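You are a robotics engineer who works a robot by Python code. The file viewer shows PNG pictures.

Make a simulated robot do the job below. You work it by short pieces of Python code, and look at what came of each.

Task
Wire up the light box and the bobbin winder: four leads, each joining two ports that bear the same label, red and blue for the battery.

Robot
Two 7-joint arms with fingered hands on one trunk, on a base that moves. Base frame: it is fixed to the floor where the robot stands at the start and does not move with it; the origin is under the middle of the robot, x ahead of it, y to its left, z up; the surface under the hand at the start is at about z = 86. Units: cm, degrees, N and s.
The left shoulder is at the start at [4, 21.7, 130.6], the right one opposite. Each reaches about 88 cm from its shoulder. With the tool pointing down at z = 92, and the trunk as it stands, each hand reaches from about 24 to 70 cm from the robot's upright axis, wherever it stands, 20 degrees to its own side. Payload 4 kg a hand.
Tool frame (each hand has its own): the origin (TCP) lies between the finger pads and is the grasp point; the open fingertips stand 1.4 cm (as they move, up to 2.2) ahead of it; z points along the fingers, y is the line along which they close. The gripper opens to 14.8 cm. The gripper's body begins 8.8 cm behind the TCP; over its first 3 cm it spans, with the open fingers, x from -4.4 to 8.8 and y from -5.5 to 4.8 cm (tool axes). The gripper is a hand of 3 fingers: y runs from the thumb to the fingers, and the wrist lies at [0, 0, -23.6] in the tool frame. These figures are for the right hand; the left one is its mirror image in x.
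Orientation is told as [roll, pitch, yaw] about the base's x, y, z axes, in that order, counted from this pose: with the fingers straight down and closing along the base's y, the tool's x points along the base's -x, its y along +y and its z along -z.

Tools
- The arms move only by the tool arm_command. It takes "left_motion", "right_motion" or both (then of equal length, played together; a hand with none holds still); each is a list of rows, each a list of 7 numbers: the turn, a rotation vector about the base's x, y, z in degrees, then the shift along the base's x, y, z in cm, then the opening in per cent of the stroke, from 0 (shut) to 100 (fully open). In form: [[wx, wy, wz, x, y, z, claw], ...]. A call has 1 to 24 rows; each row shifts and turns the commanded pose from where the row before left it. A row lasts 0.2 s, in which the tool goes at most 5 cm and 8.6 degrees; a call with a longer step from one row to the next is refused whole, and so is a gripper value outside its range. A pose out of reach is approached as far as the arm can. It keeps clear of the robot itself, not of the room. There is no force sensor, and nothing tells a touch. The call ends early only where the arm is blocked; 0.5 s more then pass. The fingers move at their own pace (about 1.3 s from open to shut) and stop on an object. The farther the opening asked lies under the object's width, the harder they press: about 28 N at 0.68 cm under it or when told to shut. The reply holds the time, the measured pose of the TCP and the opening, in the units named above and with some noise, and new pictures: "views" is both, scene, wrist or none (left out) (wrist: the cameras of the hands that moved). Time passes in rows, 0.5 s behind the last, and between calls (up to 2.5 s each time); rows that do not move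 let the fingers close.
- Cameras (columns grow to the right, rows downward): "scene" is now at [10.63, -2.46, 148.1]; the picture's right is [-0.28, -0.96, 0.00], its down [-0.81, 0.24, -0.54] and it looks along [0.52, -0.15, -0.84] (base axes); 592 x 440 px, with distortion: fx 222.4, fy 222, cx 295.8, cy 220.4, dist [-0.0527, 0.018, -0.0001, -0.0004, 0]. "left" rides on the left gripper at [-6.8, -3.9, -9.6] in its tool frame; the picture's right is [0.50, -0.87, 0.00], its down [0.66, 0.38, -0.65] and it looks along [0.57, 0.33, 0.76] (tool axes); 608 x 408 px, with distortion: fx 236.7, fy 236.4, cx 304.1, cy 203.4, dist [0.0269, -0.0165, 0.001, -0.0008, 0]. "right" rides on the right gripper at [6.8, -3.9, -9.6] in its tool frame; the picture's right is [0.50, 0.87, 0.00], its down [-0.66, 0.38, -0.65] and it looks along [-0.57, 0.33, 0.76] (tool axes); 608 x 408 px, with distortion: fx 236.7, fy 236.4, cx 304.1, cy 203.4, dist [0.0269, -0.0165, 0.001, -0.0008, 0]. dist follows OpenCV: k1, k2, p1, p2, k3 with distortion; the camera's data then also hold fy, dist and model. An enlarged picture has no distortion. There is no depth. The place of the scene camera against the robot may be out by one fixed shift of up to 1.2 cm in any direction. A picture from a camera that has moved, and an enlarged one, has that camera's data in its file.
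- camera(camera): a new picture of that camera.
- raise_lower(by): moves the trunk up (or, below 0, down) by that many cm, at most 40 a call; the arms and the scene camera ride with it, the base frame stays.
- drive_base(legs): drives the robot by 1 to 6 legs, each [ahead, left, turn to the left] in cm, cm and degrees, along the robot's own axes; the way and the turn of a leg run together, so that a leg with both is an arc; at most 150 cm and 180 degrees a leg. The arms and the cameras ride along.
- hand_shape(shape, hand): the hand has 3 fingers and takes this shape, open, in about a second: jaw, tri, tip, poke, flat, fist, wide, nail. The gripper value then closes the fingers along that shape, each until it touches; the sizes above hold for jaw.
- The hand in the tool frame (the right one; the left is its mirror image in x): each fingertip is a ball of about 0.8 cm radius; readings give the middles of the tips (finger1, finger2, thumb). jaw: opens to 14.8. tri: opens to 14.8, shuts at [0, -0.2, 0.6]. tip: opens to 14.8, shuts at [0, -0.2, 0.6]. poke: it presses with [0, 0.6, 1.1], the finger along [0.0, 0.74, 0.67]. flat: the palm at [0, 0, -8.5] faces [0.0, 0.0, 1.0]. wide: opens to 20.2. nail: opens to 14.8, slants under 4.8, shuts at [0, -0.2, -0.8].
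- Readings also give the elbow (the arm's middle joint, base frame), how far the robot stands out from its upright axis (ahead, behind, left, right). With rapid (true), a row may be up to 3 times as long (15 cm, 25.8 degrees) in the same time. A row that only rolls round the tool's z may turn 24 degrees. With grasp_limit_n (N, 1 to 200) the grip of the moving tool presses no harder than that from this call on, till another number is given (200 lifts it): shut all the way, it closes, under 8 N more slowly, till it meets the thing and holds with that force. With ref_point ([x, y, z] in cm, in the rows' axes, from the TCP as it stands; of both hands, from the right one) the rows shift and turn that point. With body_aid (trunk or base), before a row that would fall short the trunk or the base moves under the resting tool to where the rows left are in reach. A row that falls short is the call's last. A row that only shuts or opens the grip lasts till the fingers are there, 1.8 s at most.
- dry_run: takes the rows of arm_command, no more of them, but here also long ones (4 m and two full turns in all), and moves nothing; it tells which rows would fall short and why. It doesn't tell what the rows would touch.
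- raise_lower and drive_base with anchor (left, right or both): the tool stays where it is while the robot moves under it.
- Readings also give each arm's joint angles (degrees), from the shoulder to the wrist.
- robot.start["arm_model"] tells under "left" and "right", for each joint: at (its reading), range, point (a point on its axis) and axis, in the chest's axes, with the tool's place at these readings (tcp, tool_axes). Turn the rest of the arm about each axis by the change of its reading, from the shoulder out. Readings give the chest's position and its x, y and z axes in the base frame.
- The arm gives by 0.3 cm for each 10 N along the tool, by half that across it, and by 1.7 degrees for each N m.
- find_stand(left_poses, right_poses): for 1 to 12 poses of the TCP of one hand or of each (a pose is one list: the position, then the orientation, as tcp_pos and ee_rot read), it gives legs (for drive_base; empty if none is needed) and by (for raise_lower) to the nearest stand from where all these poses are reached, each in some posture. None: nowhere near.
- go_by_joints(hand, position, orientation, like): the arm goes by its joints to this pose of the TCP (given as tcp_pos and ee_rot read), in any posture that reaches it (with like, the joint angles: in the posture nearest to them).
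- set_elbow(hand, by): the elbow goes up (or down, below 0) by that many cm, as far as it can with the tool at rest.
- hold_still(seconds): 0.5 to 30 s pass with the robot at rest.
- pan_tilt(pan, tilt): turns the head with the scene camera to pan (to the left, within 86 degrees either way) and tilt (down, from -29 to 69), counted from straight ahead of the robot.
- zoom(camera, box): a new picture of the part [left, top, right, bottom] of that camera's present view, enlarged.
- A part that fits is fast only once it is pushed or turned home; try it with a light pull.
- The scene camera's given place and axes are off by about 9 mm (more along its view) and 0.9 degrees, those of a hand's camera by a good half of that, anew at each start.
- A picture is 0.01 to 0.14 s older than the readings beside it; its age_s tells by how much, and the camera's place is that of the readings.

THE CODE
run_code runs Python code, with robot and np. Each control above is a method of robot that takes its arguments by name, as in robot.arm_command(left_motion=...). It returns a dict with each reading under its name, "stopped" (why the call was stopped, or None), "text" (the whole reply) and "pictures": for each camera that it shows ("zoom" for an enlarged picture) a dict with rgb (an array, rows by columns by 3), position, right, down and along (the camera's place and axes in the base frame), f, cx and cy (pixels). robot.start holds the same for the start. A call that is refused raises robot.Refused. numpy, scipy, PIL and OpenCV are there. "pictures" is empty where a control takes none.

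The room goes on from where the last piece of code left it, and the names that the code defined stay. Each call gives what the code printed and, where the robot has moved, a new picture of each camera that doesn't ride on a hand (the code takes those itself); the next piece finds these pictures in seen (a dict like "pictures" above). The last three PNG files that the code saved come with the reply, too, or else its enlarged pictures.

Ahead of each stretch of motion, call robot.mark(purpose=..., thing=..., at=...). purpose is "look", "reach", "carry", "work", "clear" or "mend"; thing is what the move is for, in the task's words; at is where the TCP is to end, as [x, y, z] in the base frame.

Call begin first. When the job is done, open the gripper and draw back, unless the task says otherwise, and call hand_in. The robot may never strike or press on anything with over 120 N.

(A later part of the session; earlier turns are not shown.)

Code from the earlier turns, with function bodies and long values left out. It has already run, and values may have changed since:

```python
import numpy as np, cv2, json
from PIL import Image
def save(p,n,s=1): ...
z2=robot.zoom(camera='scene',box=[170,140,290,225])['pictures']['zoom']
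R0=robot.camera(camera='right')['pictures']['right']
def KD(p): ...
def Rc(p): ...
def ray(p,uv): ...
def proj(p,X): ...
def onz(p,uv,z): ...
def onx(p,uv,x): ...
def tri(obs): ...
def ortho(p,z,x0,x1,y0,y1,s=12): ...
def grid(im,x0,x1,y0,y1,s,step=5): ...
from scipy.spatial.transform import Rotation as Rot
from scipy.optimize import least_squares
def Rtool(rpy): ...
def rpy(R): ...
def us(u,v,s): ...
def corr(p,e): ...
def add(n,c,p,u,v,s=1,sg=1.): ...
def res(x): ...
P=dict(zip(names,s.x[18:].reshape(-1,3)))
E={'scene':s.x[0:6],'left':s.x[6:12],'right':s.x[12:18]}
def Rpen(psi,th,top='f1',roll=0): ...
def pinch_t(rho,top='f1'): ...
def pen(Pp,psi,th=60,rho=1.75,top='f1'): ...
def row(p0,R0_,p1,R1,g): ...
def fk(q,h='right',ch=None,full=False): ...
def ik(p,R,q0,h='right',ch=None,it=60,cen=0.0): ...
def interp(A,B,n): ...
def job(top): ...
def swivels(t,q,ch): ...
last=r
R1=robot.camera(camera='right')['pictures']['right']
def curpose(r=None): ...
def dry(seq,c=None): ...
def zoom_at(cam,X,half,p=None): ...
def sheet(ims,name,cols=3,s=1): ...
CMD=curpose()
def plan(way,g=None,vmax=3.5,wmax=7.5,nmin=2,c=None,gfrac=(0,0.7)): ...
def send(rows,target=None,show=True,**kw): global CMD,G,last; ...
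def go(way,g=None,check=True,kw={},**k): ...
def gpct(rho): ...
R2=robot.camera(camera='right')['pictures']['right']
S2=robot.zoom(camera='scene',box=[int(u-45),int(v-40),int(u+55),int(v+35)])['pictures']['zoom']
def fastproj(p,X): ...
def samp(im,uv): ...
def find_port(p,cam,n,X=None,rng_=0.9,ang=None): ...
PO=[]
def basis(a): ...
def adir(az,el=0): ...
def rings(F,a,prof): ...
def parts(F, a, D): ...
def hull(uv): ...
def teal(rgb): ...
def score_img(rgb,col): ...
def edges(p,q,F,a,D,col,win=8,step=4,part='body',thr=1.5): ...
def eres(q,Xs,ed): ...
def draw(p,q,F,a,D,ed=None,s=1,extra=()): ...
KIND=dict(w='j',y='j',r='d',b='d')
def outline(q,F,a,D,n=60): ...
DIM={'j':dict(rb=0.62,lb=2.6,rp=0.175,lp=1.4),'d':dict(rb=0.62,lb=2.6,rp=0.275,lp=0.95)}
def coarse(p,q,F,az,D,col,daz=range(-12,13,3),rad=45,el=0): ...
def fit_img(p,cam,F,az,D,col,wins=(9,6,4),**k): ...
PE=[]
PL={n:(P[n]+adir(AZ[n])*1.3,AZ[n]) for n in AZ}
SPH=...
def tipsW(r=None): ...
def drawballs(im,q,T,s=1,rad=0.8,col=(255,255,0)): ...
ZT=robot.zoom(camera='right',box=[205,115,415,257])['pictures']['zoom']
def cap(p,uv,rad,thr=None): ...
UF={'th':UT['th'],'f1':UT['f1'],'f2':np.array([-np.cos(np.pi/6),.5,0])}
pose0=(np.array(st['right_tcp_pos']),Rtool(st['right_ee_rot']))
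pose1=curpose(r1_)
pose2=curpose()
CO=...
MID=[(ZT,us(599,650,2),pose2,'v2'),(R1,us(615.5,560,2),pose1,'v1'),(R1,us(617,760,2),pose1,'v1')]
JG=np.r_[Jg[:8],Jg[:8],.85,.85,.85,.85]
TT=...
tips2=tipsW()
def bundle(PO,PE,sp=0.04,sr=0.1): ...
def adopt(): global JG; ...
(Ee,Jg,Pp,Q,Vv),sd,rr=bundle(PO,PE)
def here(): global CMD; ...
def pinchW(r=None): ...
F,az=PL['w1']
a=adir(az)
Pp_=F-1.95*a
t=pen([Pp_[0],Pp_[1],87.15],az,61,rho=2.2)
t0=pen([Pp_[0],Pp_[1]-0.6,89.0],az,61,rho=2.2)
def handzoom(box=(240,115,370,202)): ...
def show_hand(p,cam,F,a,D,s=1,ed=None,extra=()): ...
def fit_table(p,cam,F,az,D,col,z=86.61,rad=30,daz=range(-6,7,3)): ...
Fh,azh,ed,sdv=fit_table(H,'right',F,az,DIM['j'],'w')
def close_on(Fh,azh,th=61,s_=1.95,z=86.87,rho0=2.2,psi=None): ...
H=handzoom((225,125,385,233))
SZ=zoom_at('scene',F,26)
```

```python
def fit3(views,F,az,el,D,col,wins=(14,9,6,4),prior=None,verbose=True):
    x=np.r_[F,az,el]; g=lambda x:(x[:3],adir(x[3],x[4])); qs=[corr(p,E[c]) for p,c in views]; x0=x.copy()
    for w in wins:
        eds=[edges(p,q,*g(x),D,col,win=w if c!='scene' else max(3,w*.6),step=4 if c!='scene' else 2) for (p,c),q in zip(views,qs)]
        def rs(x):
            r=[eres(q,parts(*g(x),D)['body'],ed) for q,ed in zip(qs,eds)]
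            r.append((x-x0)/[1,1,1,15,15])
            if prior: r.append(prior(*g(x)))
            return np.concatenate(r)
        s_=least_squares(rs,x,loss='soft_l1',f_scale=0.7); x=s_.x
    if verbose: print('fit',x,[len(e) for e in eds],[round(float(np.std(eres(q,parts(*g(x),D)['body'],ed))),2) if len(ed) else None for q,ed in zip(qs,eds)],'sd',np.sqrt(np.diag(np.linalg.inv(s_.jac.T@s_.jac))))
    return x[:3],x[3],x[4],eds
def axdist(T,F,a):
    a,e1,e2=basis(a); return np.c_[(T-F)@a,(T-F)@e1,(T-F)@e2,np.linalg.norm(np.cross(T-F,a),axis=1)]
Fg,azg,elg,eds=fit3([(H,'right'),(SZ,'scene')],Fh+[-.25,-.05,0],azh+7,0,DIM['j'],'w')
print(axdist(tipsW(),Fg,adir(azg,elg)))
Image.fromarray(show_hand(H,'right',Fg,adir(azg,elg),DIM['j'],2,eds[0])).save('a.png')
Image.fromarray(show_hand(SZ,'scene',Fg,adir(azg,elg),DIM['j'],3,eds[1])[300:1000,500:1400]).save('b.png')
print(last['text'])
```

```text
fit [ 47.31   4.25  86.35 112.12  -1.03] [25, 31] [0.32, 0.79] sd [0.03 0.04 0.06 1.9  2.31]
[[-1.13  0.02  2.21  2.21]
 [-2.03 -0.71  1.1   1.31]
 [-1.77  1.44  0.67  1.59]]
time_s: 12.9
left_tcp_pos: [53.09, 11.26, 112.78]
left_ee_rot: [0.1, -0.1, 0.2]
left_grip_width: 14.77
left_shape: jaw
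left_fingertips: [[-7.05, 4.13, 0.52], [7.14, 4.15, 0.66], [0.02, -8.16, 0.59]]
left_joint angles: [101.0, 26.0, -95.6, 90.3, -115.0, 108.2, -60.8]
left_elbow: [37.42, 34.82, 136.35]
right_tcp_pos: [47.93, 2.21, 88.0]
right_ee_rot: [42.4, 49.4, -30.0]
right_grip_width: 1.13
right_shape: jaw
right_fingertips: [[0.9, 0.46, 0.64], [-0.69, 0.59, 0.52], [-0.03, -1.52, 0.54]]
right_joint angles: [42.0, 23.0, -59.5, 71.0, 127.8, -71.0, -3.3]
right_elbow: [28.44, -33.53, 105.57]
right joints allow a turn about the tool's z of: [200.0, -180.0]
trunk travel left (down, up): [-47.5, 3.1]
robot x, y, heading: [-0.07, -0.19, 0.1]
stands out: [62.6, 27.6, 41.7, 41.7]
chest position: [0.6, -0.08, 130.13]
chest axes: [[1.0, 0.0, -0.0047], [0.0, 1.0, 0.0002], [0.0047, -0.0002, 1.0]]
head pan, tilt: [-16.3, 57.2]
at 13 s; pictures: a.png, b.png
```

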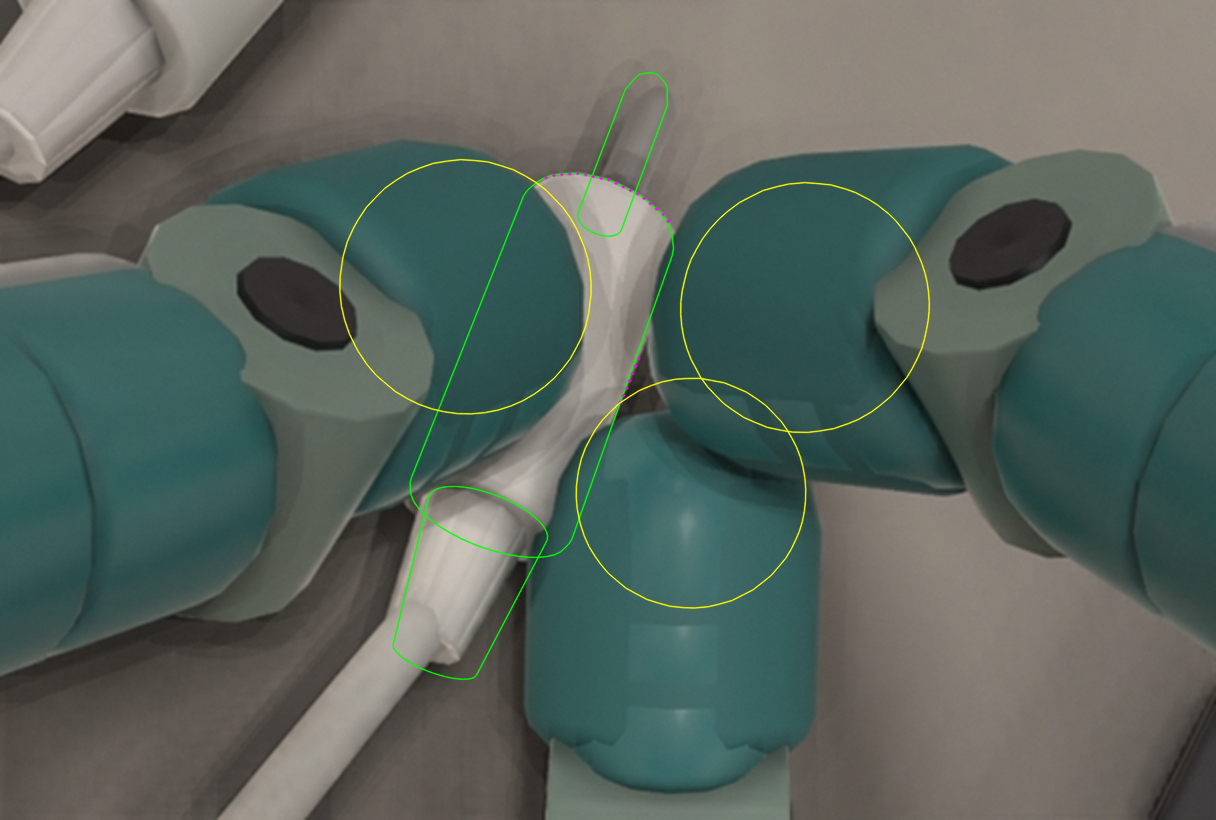

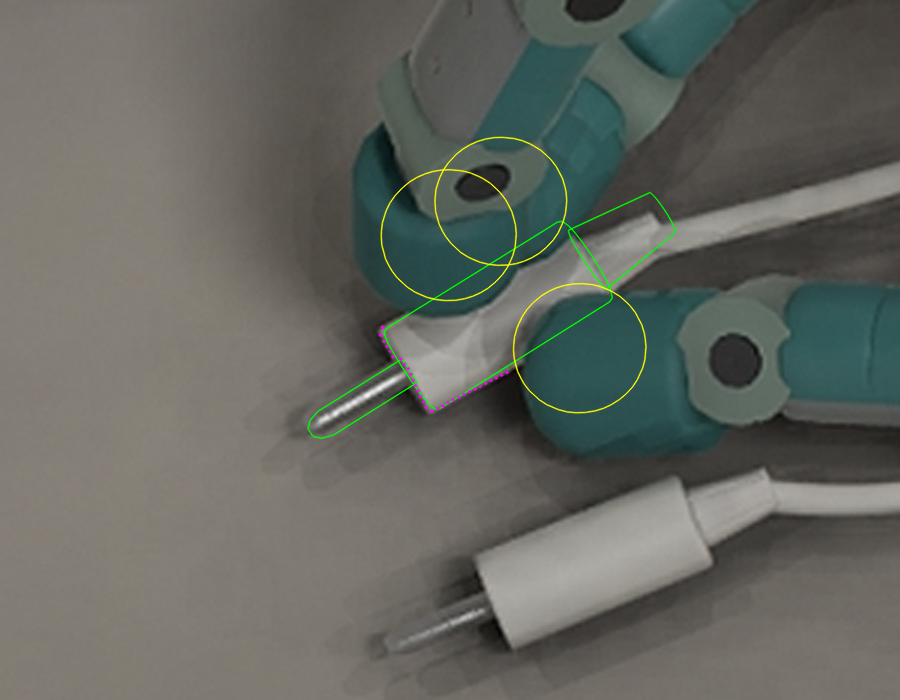

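```python
qh,qs=corr(H,E['right']),corr(SZ,E['scene'])
tp,e1_=tri([(qh,us(660,95,2)),(qs,us(811,731,3))]); re,e2_=tri([(qh,us(425,632,2)),(qs,us(1159,528,3))])
a=(tp-re)/np.linalg.norm(tp-re); print(tp,e1_,re,e2_,np.linalg.norm(tp-re),np.degrees(np.arctan2(a[1],a[0])),np.degrees(np.arcsin(a[2])))
Fg=tp-1.37*a; print(Fg); print(axdist(tipsW(),Fg,a))
Image.fromarray(show_hand(H,'right',Fg,a,DIM['j'],2)).save('a.png')
```

```text
[46.89  5.56 86.28] [0.06, 0.06] [48.52  0.9  86.37] [0.01, 0.01] 4.933989272045948 109.34346558254553 -1.0723212336152737
[47.34  4.27 86.3 ]
[[-1.14  0.    2.25  2.25]
 [-1.99 -0.77  1.15  1.38]
 [-1.84  1.39  0.71  1.56]]
at 13 s; pictures: a.png
```

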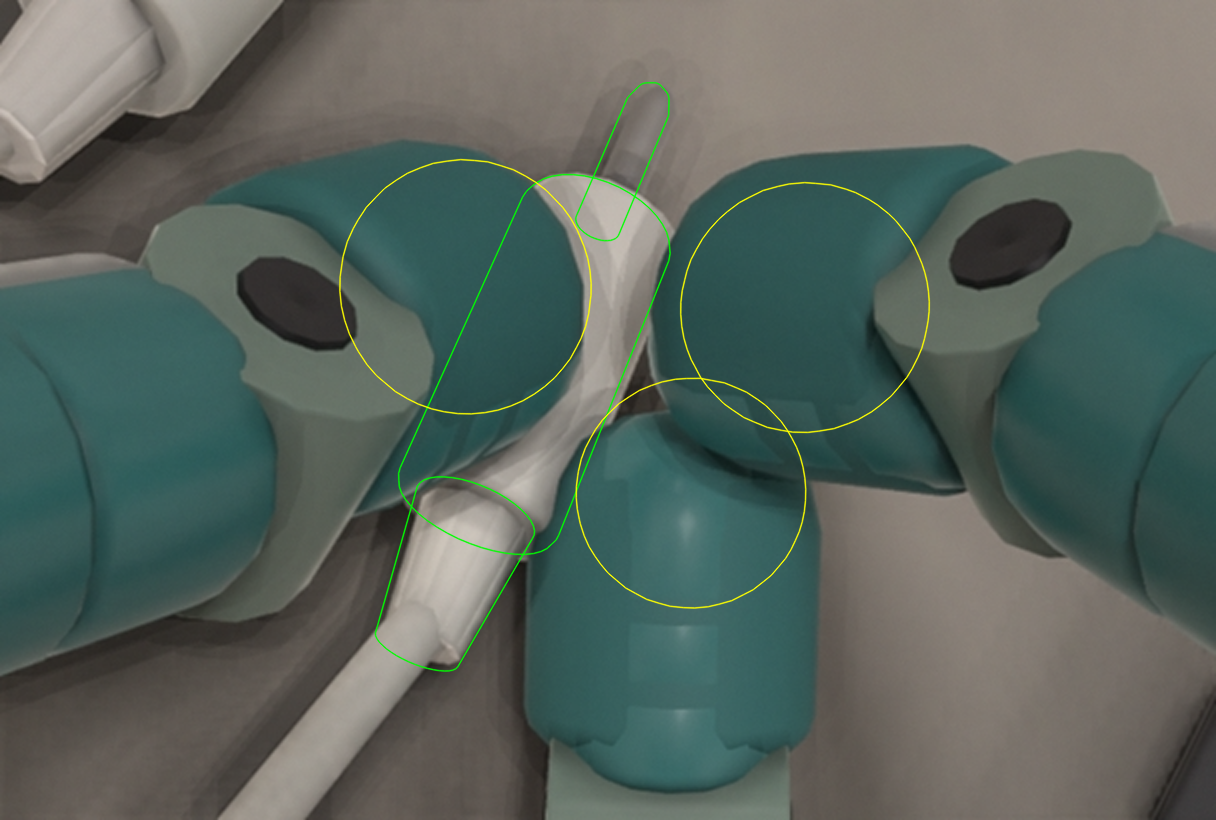

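```python
Hpre=PE[-1][2]
print('pre-grasp, hand only'); fit3([(Hpre,'right')],Fh,azh,0,DIM['j'],'w',wins=(6,4),prior=lambda F,a:np.array([a[2]*500]))
Hw2=zoom_at('right',PL['w2'][0]-adir(99)*1.5,45)
F2,az2,_,_=fit_table(Hw2,'right',*PL['w2'],DIM['j'],'w'); print(F2,az2,PL['w2'])
F2,az2,el2,eds=fit3([(Hw2,'right'),(SZ,'scene')],F2,az2,0,DIM['j'],'w',wins=(8,6,4))
fit3([(Hw2,'right')],F2,az2,0,DIM['j'],'w',wins=(6,4),prior=lambda F,a:np.array([a[2]*500]))
Image.fromarray(show_hand(Hw2,'right',F2,adir(az2,el2),DIM['j'],1.5,eds[0])).save('a.png')
Hy=zoom_at('right',PL['y1'][0]-adir(90)*1,60); save(Hy,'b.png')
```

```text
pre-grasp, hand only
fit [47.47  4.16 86.72 99.61 -0.  ] [82] [0.41] sd [0.01 0.03 0.02 0.16 0.11]
[43.74  3.54 86.61] 100.73974573194864 (array([43.49,  3.7 , 86.63]), np.float64(99.32133792209669))
fit [ 43.74   3.71  86.48 102.     2.78] [124, 89] [1.04, 0.26] sd [0.   0.01 0.01 0.21 0.6 ]
fit [ 43.76   3.71  86.46 100.85   0.01] [102] [0.94] sd [0.   0.02 0.02 0.09 0.12]
at 13 s; pictures: a.png, b.png
```

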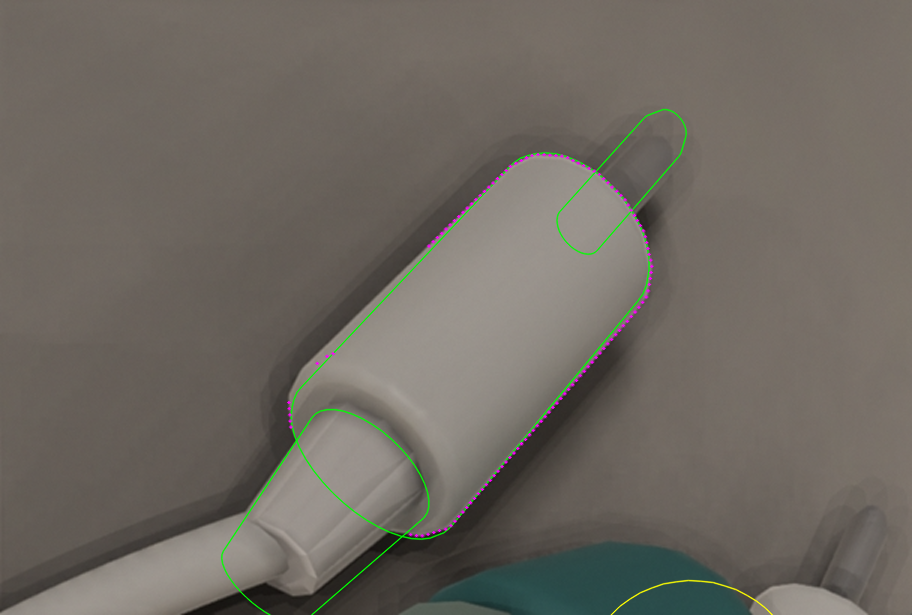

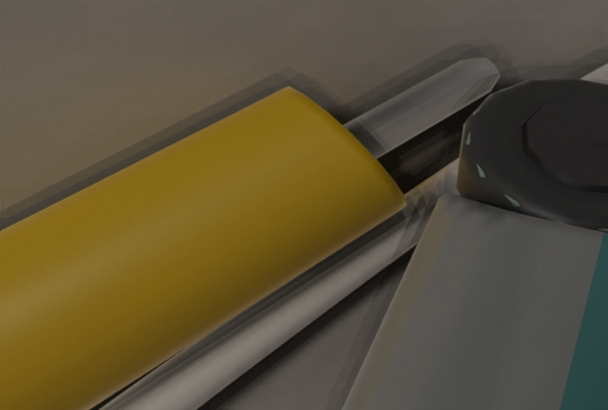

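```python
robot.mark(purpose='mend',thing='white lead, far plug',at=[48.1,2.3,88.3])
t=pen([48.0,2.38,87.05],107,61,rho=2.15)
go([t],g=gpct(2.15),vmax=0.3,wmax=3,nmin=3,gfrac=(0,0.01))
print(tipsW())
H=handzoom((225,125,385,233)); Fh,azh,ed,sdv=fit_table(H,'right',np.array([47.34,4.27,86.61]),108,DIM['j'],'w'); print(Fh,azh,len(ed),sdv)
print(axdist(tipsW(),Fh,adir(azh)))
Image.fromarray(show_hand(H,'right',Fh,adir(azh),DIM['j'],2,ed)).save('a.png')
SZ=zoom_at('scene',Fh,26); Image.fromarray(show_hand(SZ,'scene',Fh,adir(azh),DIM['j'],1.6)).save('b.png')
```

```text
t 14.6 stopped None pos [47.95  2.31 88.28] rot [42.2, 49.3, -22.8] w 2.74 tips [[1.93, 1.07, 0.62], [-1.8, 1.04, 0.62], [0.03, -2.14, 0.52]] q [45.7, 19.3, -60.4, 62.4, 134.4, -81.8, -6.7]
   err [-0.05 -0.07 -0.  ] [0.11 0.02 0.11]
[[47.44  3.84 89.91]
 [49.66  2.88 87.07]
 [46.18  1.71 87.11]]
[46.87  4.17 86.61] 108.15606812333985 73 0.5953695666528939
[[-0.5  -0.44  3.3   3.33]
 [-2.1  -2.25  0.46  2.29]
 [-2.12  1.42  0.5   1.51]]
at 15 s; pictures: scene, a.png, b.png
```

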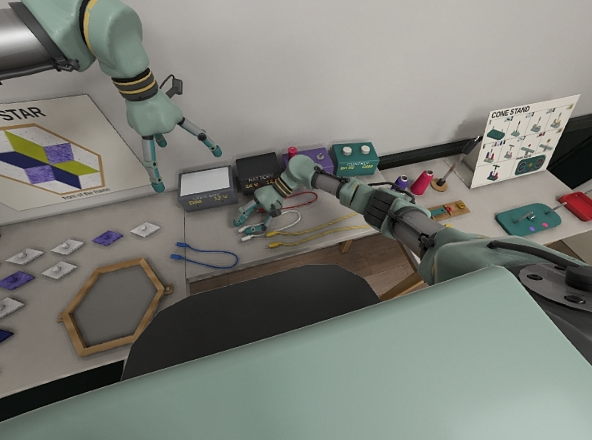

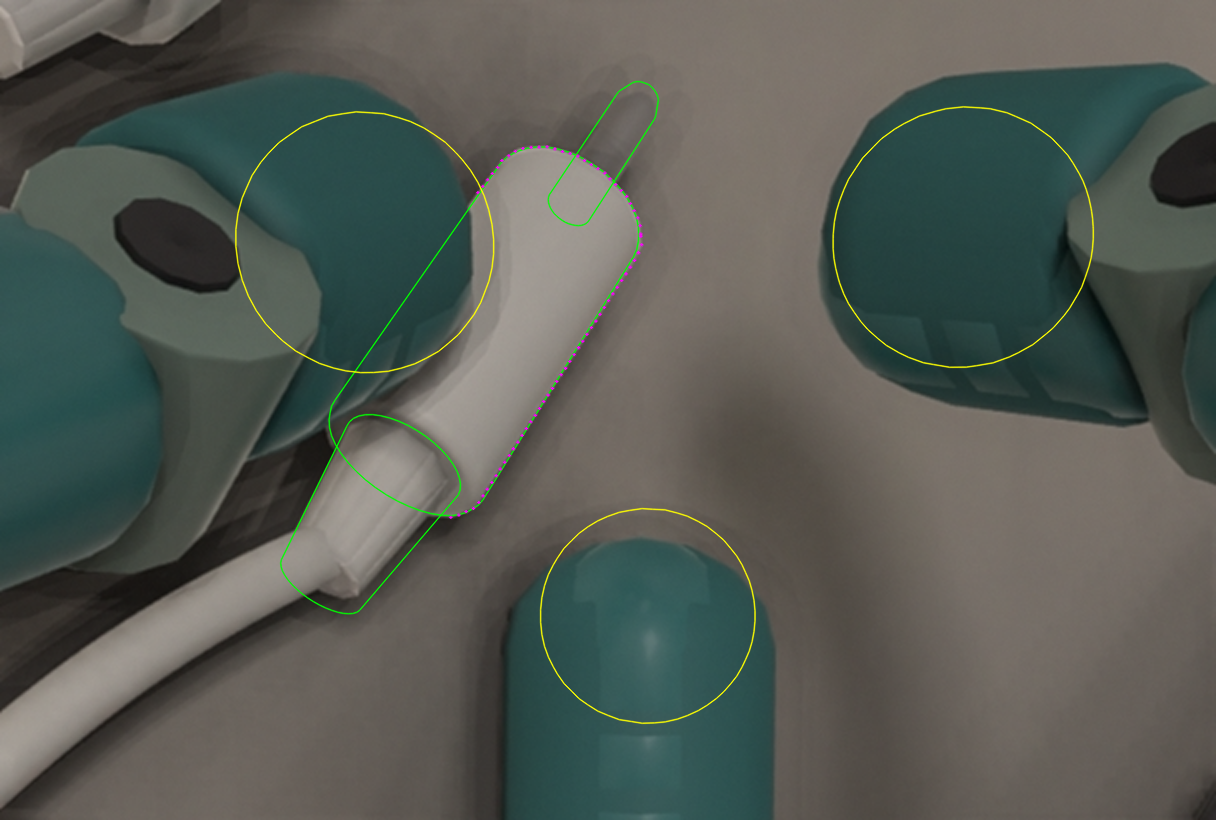

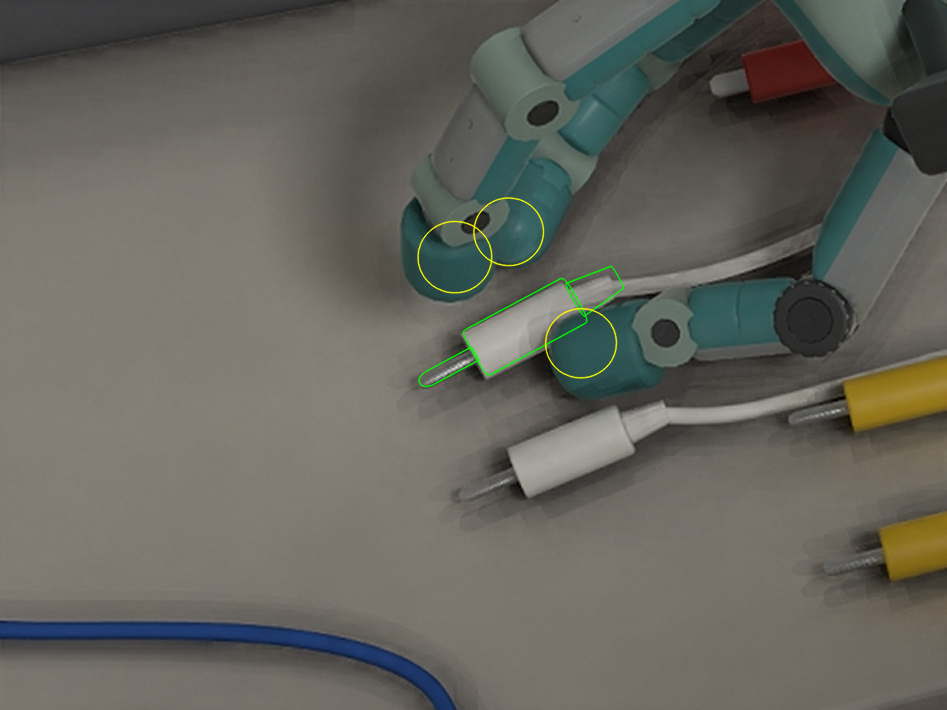

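```python
a=adir(azh); Pp_=Fh-2.0*a
t=pen([Pp_[0],Pp_[1],86.72],azh,61,rho=1.8)
robot.mark(purpose='reach',thing='white lead, far plug',at=[float(v) for v in t[0]])
go([t],g=gpct(1.8),vmax=0.3,nmin=3,gfrac=(0,0.6)); print(axdist(tipsW(),Fh,a))
Ha=handzoom((225,125,385,233))
send([[0,0,0,0,0,0,0.]],CMD,grasp_limit_n=5); print(axdist(tipsW(),Fh,a))
H=handzoom((225,125,385,233))
sheet([show_hand(Ha,'right',Fh,a,DIM['j'],1.5),show_hand(H,'right',Fh,a,DIM['j'],1.5)],'a.png',2)
SZ=zoom_at('scene',Fh,26); Image.fromarray(show_hand(SZ,'scene',Fh,adir(azh),DIM['j'],1.6)).save('b.png')
```

```text
t 16.4 stopped None pos [47.38  2.16 87.98] rot [42.2, 49.3, -21.7] w 2.11 tips [[1.55, 0.9, 0.58], [-1.49, 1.01, 0.59], [-0.02, -1.74, 0.68]] q [45.3, 19.5, -60.5, 62.5, 134.7, -82.6, -7.2]
   err [-0.14 -0.03  0.18] [0.11 0.02 0.05]
[[-0.7   0.14  2.66  2.66]
 [-1.93 -1.48  0.4   1.53]
 [-1.9   1.64  0.26  1.66]]
t 17.3 stopped None pos [47.39  2.18 87.88] rot [42.1, 49.4, -21.9] w 1.17 tips [[0.86, 0.54, 0.58], [-1.22, 0.81, 0.63], [-0.04, -1.57, 0.66]] q [45.2, 19.5, -60.5, 62.5, 134.7, -82.6, -7.2]
   err [-0.13 -0.01  0.08] [ 0.09  0.14 -0.07]
[[-1.06  0.09  1.88  1.88]
 [-1.82 -1.18  0.39  1.25]
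 [-1.87  1.47  0.24  1.49]]
at 17 s; pictures: scene, a.png, b.png
```

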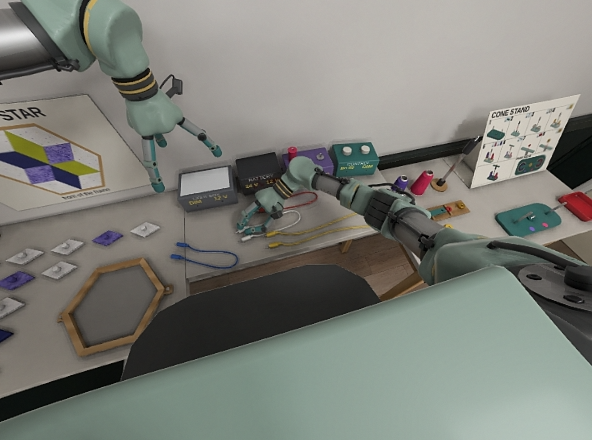

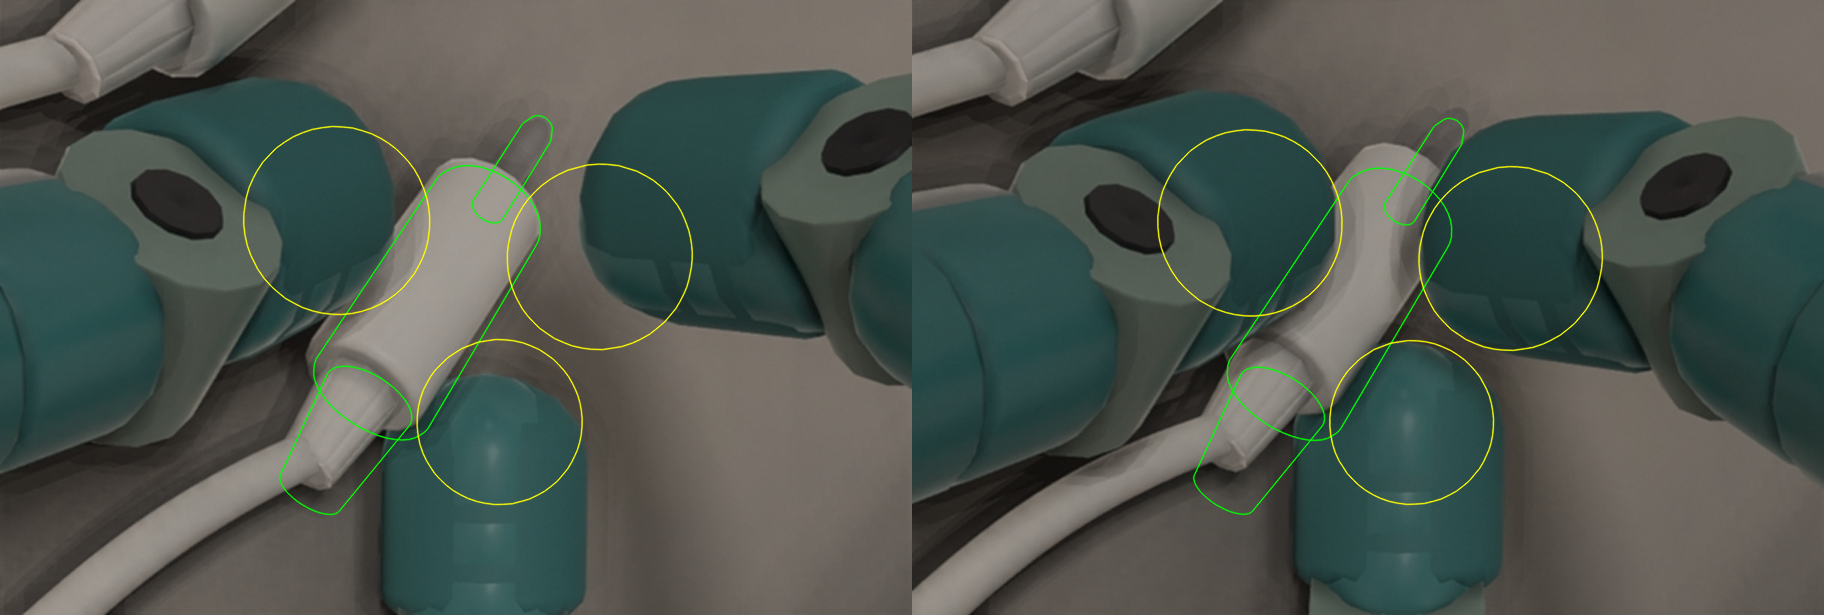

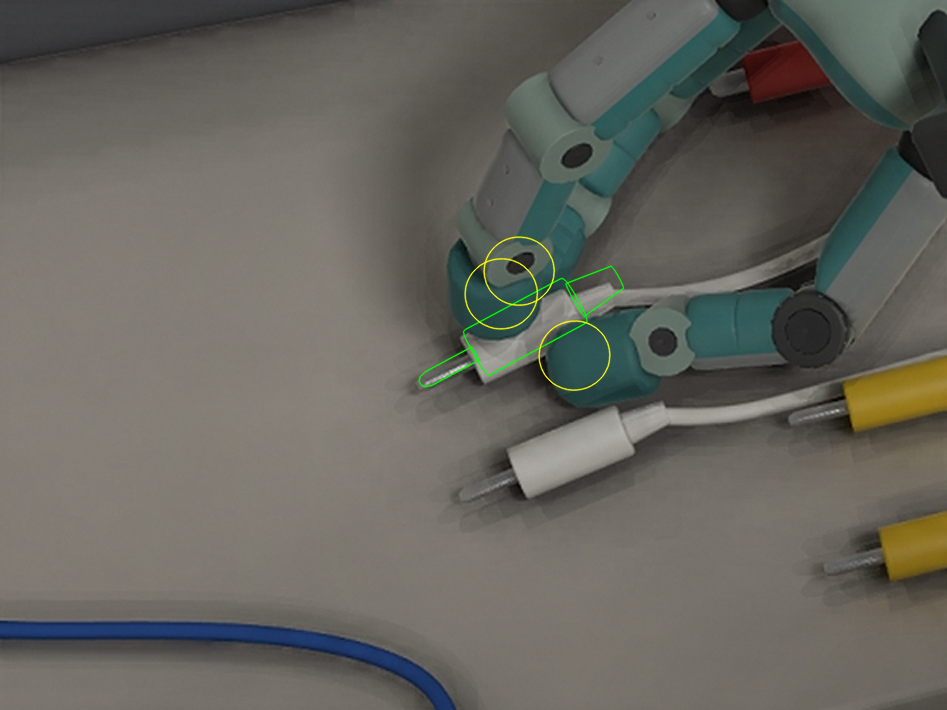

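```python
t=(CMD[0]+[0,0,3.6],CMD[1])
robot.mark(purpose='carry',thing='white lead, far plug',at=[float(v) for v in t[0]])
go([t],vmax=0.9)
H1=handzoom((250,125,360,233)); SZ1=zoom_at('scene',Fh+[0,0,3.4],22)
sheet([H1,SZ1],'a.png',2,1.5); print(tipsW())
```

```text
t 18.9 stopped None pos [47.45  1.99 91.27] rot [42.0, 49.4, -21.8] w 0.86 tips [[0.36, 0.21, 0.45], [-1.04, 0.68, 0.49], [0.0, -1.47, 0.62]] q [47.1, 22.1, -60.8, 69.5, 134.6, -81.8, -1.3]
   err [-0.07 -0.2  -0.13] [0.03 0.16 0.1 ]
[[47.27  2.56 91.42]
 [48.45  2.49 90.54]
 [46.18  1.77 90.33]]
at 19 s; pictures: scene, a.png
```

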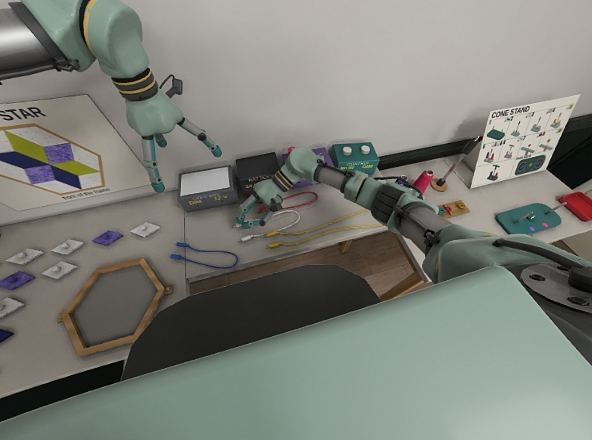

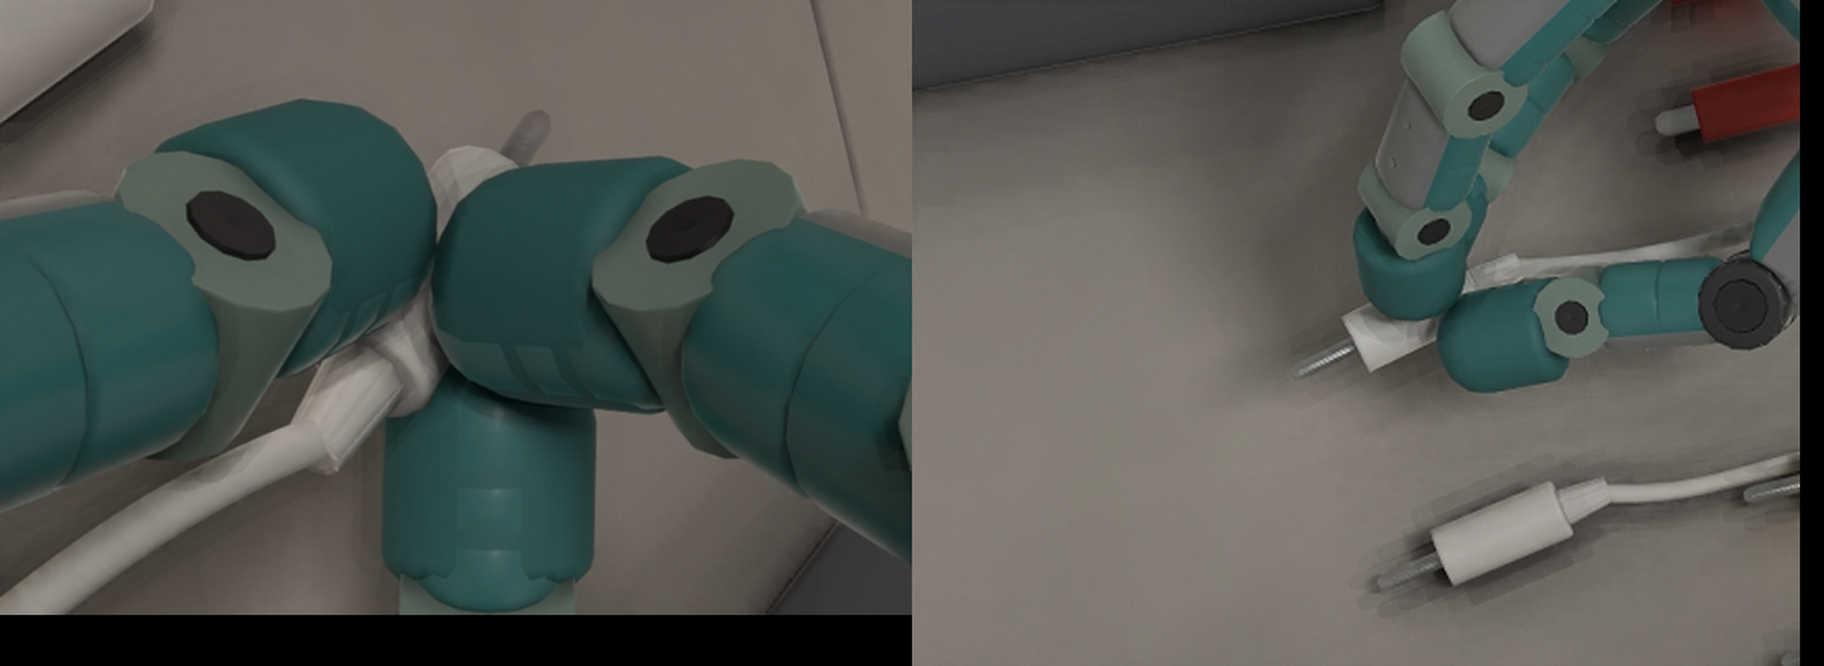

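```python
qh,qs=corr(H1,E['right']),corr(SZ1,E['scene'])
tp,e1_=tri([(qh,us(541,119,1.5)),(qs,us(1296-912,374,1.5))]); re,e2_=tri([(qh,us(316,447,1.5)),(qs,us(1519-912,263,1.5))])
a=(tp-re)/np.linalg.norm(tp-re); print(tp,e1_,re,e2_,np.linalg.norm(tp-re),np.degrees(np.arctan2(a[1],a[0])),np.degrees(np.arcsin(a[2])))
Fg=tp-1.33*a; print(Fg); print(axdist(tipsW(),Fg,a))
sheet([show_hand(H1,'right',Fg,a,DIM['j'],1.5),show_hand(SZ1,'scene',Fg,a,DIM['j'],1.5)],'a.png',2)
```

```text
[46.55  5.49 89.83] [0.04, 0.04] [47.84  0.78 89.96] [0.03, 0.03] 4.886820504501382 105.27803069789542 -1.5851521309442478
[46.9   4.21 89.87]
[[-1.73  0.08  1.5   1.51]
 [-2.09 -1.04  0.62  1.21]
 [-2.18  1.34  0.4   1.4 ]]
at 19 s; pictures: a.png
```

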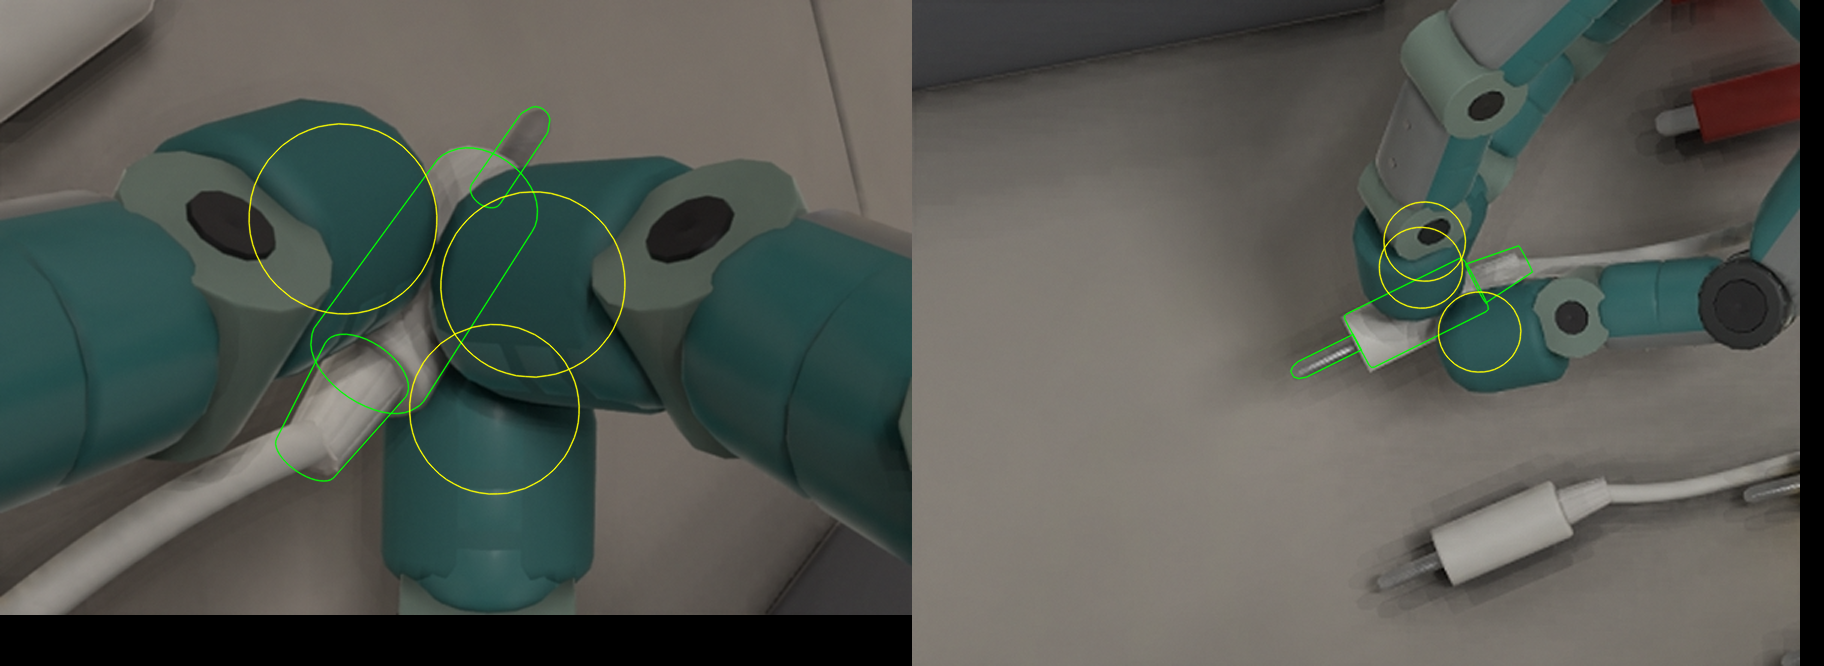

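```python
last=robot.hold_still(seconds=1.0); print(last['right_fingertips'],last['right_grip_width'])
H2=handzoom((250,125,360,233))
d=np.abs(H2['rgb'].astype(int)-H1['rgb']).sum(2); 
sheet([H1,H2,np.repeat(np.clip(d*3,0,255).astype(np.uint8)[...,None],3,2)],'a.png',3)
```

```text
[[0.36, 0.21, 0.45], [-1.04, 0.68, 0.49], [0.0, -1.47, 0.62]] 0.86
at 20 s; pictures: scene, a.png
```

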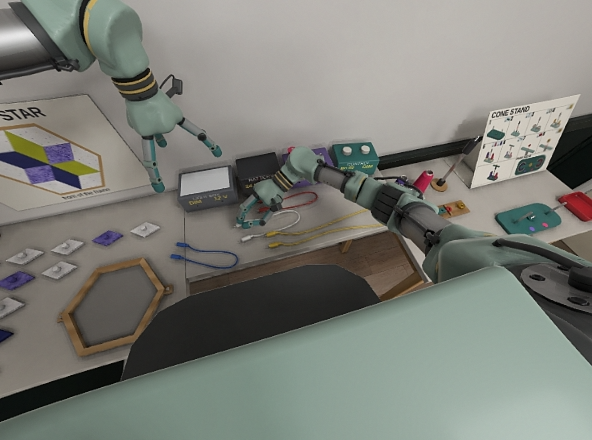

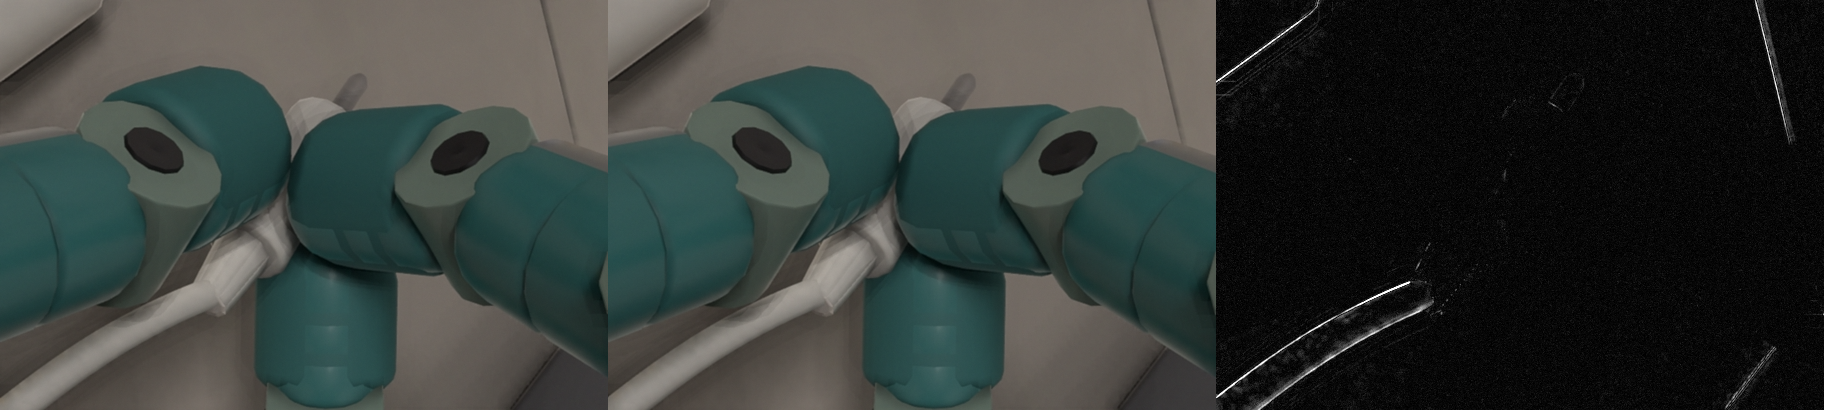

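```python
np.set_printoptions(precision=3)
for n,p in (('z2',z2),('S2',S2),('SZ',SZ),('SZ1',SZ1),('seen',seen['scene'])): print(n,p['position'],np.round(p['along'],4).tolist())
print(H1['position'],H2['position'],last['right_tcp_pos'],CMD[0])
SB=robot.zoom(camera='scene',box=[170,160,290,250])['pictures']['zoom']
for n in ('LD','L12'):
    uv,r_,q_=find_port(SB,'scene',n,rng_=0.3); print(n,uv-fastproj(corr(SB,E['scene']),P[n])[0],r_,q_,'cm/px',80/SB['f'])
for n in ('b1','b2','y2'):
    p=zoom_at('scene',PL[n][0],22); print(n,fit_table(p,'scene',*PL[n],DIM[KIND[n[0]]],n[0],rad=12)[:2],PL[n])
for n in ('y2','b1','w2'):
    p=zoom_at('right',PL[n][0]-adir(PL[n][1])*1.3,34 if n!='y2' else 60); F_,az_,ed,s__=fit_table(p,'right',*PL[n],DIM[KIND[n[0]]],n[0],rad=30); print(n,F_,az_,len(ed),s__)
```

```text
z2 [ 10.63  -2.46 148.1 ] [0.5161, -0.1514, -0.843]
S2 [ 10.68  -2.39 147.87] [0.5158, -0.1517, -0.8431]
SZ [ 10.72  -2.33 147.86] [0.5156, -0.1521, -0.8432]
SZ1 [ 10.73  -2.34 147.86] [0.5156, -0.1521, -0.8433]
seen [ 10.72  -2.34 147.86] [0.5156, -0.152, -0.8433]
[43.1  -6.3  99.37] [43.11 -6.32 99.37] [47.45, 1.97, 91.27] [47.522  2.186 91.398]
LD [-0.073 -0.216] 0.2825583118775363 1.4675745265912052 cm/px 0.07430110522894028
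L12 [-0.033 -0.141] 0.38820863214558443 1.4428565902480581 cm/px 0.07430110522894028
b1 (array([47.352, 22.916, 86.61 ]), np.float64(65.33314876445398)) (array([47.369, 22.916, 86.61 ]), np.float64(65.12916925491902))
b2 (array([43.74, 24.61, 86.61]), np.float64(65.70500890191217)) (array([43.759, 24.598, 86.61 ]), np.float64(65.24851339902364))
y2 (array([39.271, -3.904, 86.61 ]), np.float64(90.28630386834587)) (array([39.29 , -3.893, 86.604]), np.float64(90.43370535734277))
y2 [39.553 -3.977 86.61 ] 88.0900605785061 76 1.17074155252416
b1 [47.508 22.566 86.61 ] 65.64546994970387 67 0.2447313518346844
w2 [43.595  3.566 86.61 ] 100.81283887273821 113 1.3299287065670107
at 20 s; pictures: 102_zoom.png, 104_zoom.png, 106_zoom.png
```

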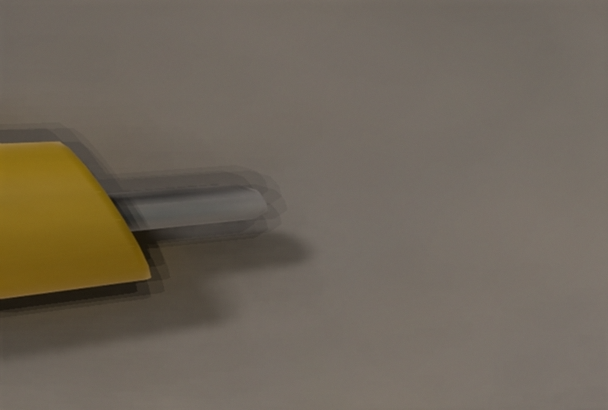

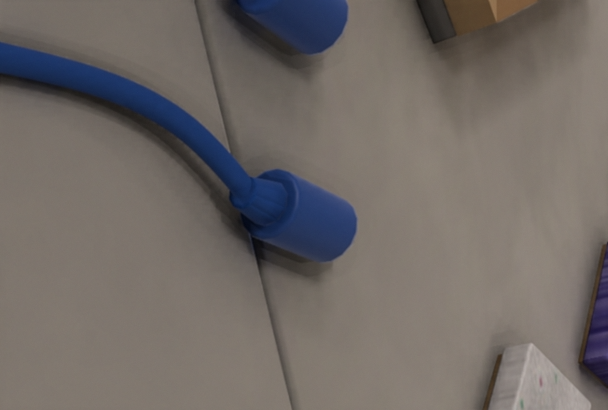

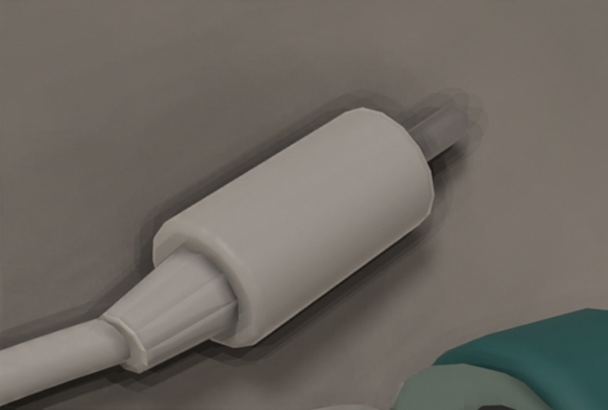

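```python
CT=np.array([6.8,-3.92,-9.6]); 
_r=np.array([.5,np.sqrt(3)/2,0]); _h=np.array([-np.sqrt(3)/2,.5,0]); _t=np.arctan2(0.6515,0.7587)
MC=np.array([_r,_h*np.cos(_t)-np.array([0,0,1.])*np.sin(_t),_h*np.sin(_t)+np.array([0,0,1.])*np.cos(_t)])
def toolof(p):
    Rt=Rc(p).T@MC; return np.array(p['position'])-Rt@CT,Rt
for p,ps in ((R0,pose0),(R1,pose1),(R2,pose2),(H2,curpose())):
    t=toolof(p); print(t[1].T@(t[0]-ps[0]),np.degrees(Rot.from_matrix(ps[1].T@t[1]).as_rotvec()))
Rn=robot.camera(camera='right')['pictures']['right']; save(Rn,'R.png',1.6)
def add_plug(n,vid,half=34,p0=None):
    p=zoom_at('right',PL[n][0]-adir(PL[n][1])*1.3,half,p0); ed,(F,a),q=fit_img(p,'right',*PL[n],DIM[KIND[n[0]]],n[0],daz=range(-3,4,3),rad=30)
    s__=np.std(eres(q,parts(F,a,DIM[KIND[n[0]]])['body'],ed)); print(n,len(ed),round(s__,2)); return (n,'right',p,ed,vid),draw(p,q,F,a,DIM[KIND[n[0]]],ed)
new=[add_plug(n,'v4',h,Rn) for n,h in (('b1',34),('b2',34))]
sheet([x[1] for x in new],'a.png',2)
```

```text
[-0.159 -0.042 -0.077] [-0.182 -0.232 -0.008]
[ 0.101  0.03  -0.049] [-0.066 -0.151  0.021]
[-0.006  0.089  0.012] [ 0.017  0.034 -0.044]
[-0.065  0.087 -0.05 ] [ 0.017 -0.118 -0.11 ]
b1 68 0.24
b2 72 0.41
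at 20 s; pictures: R.png, a.png
```

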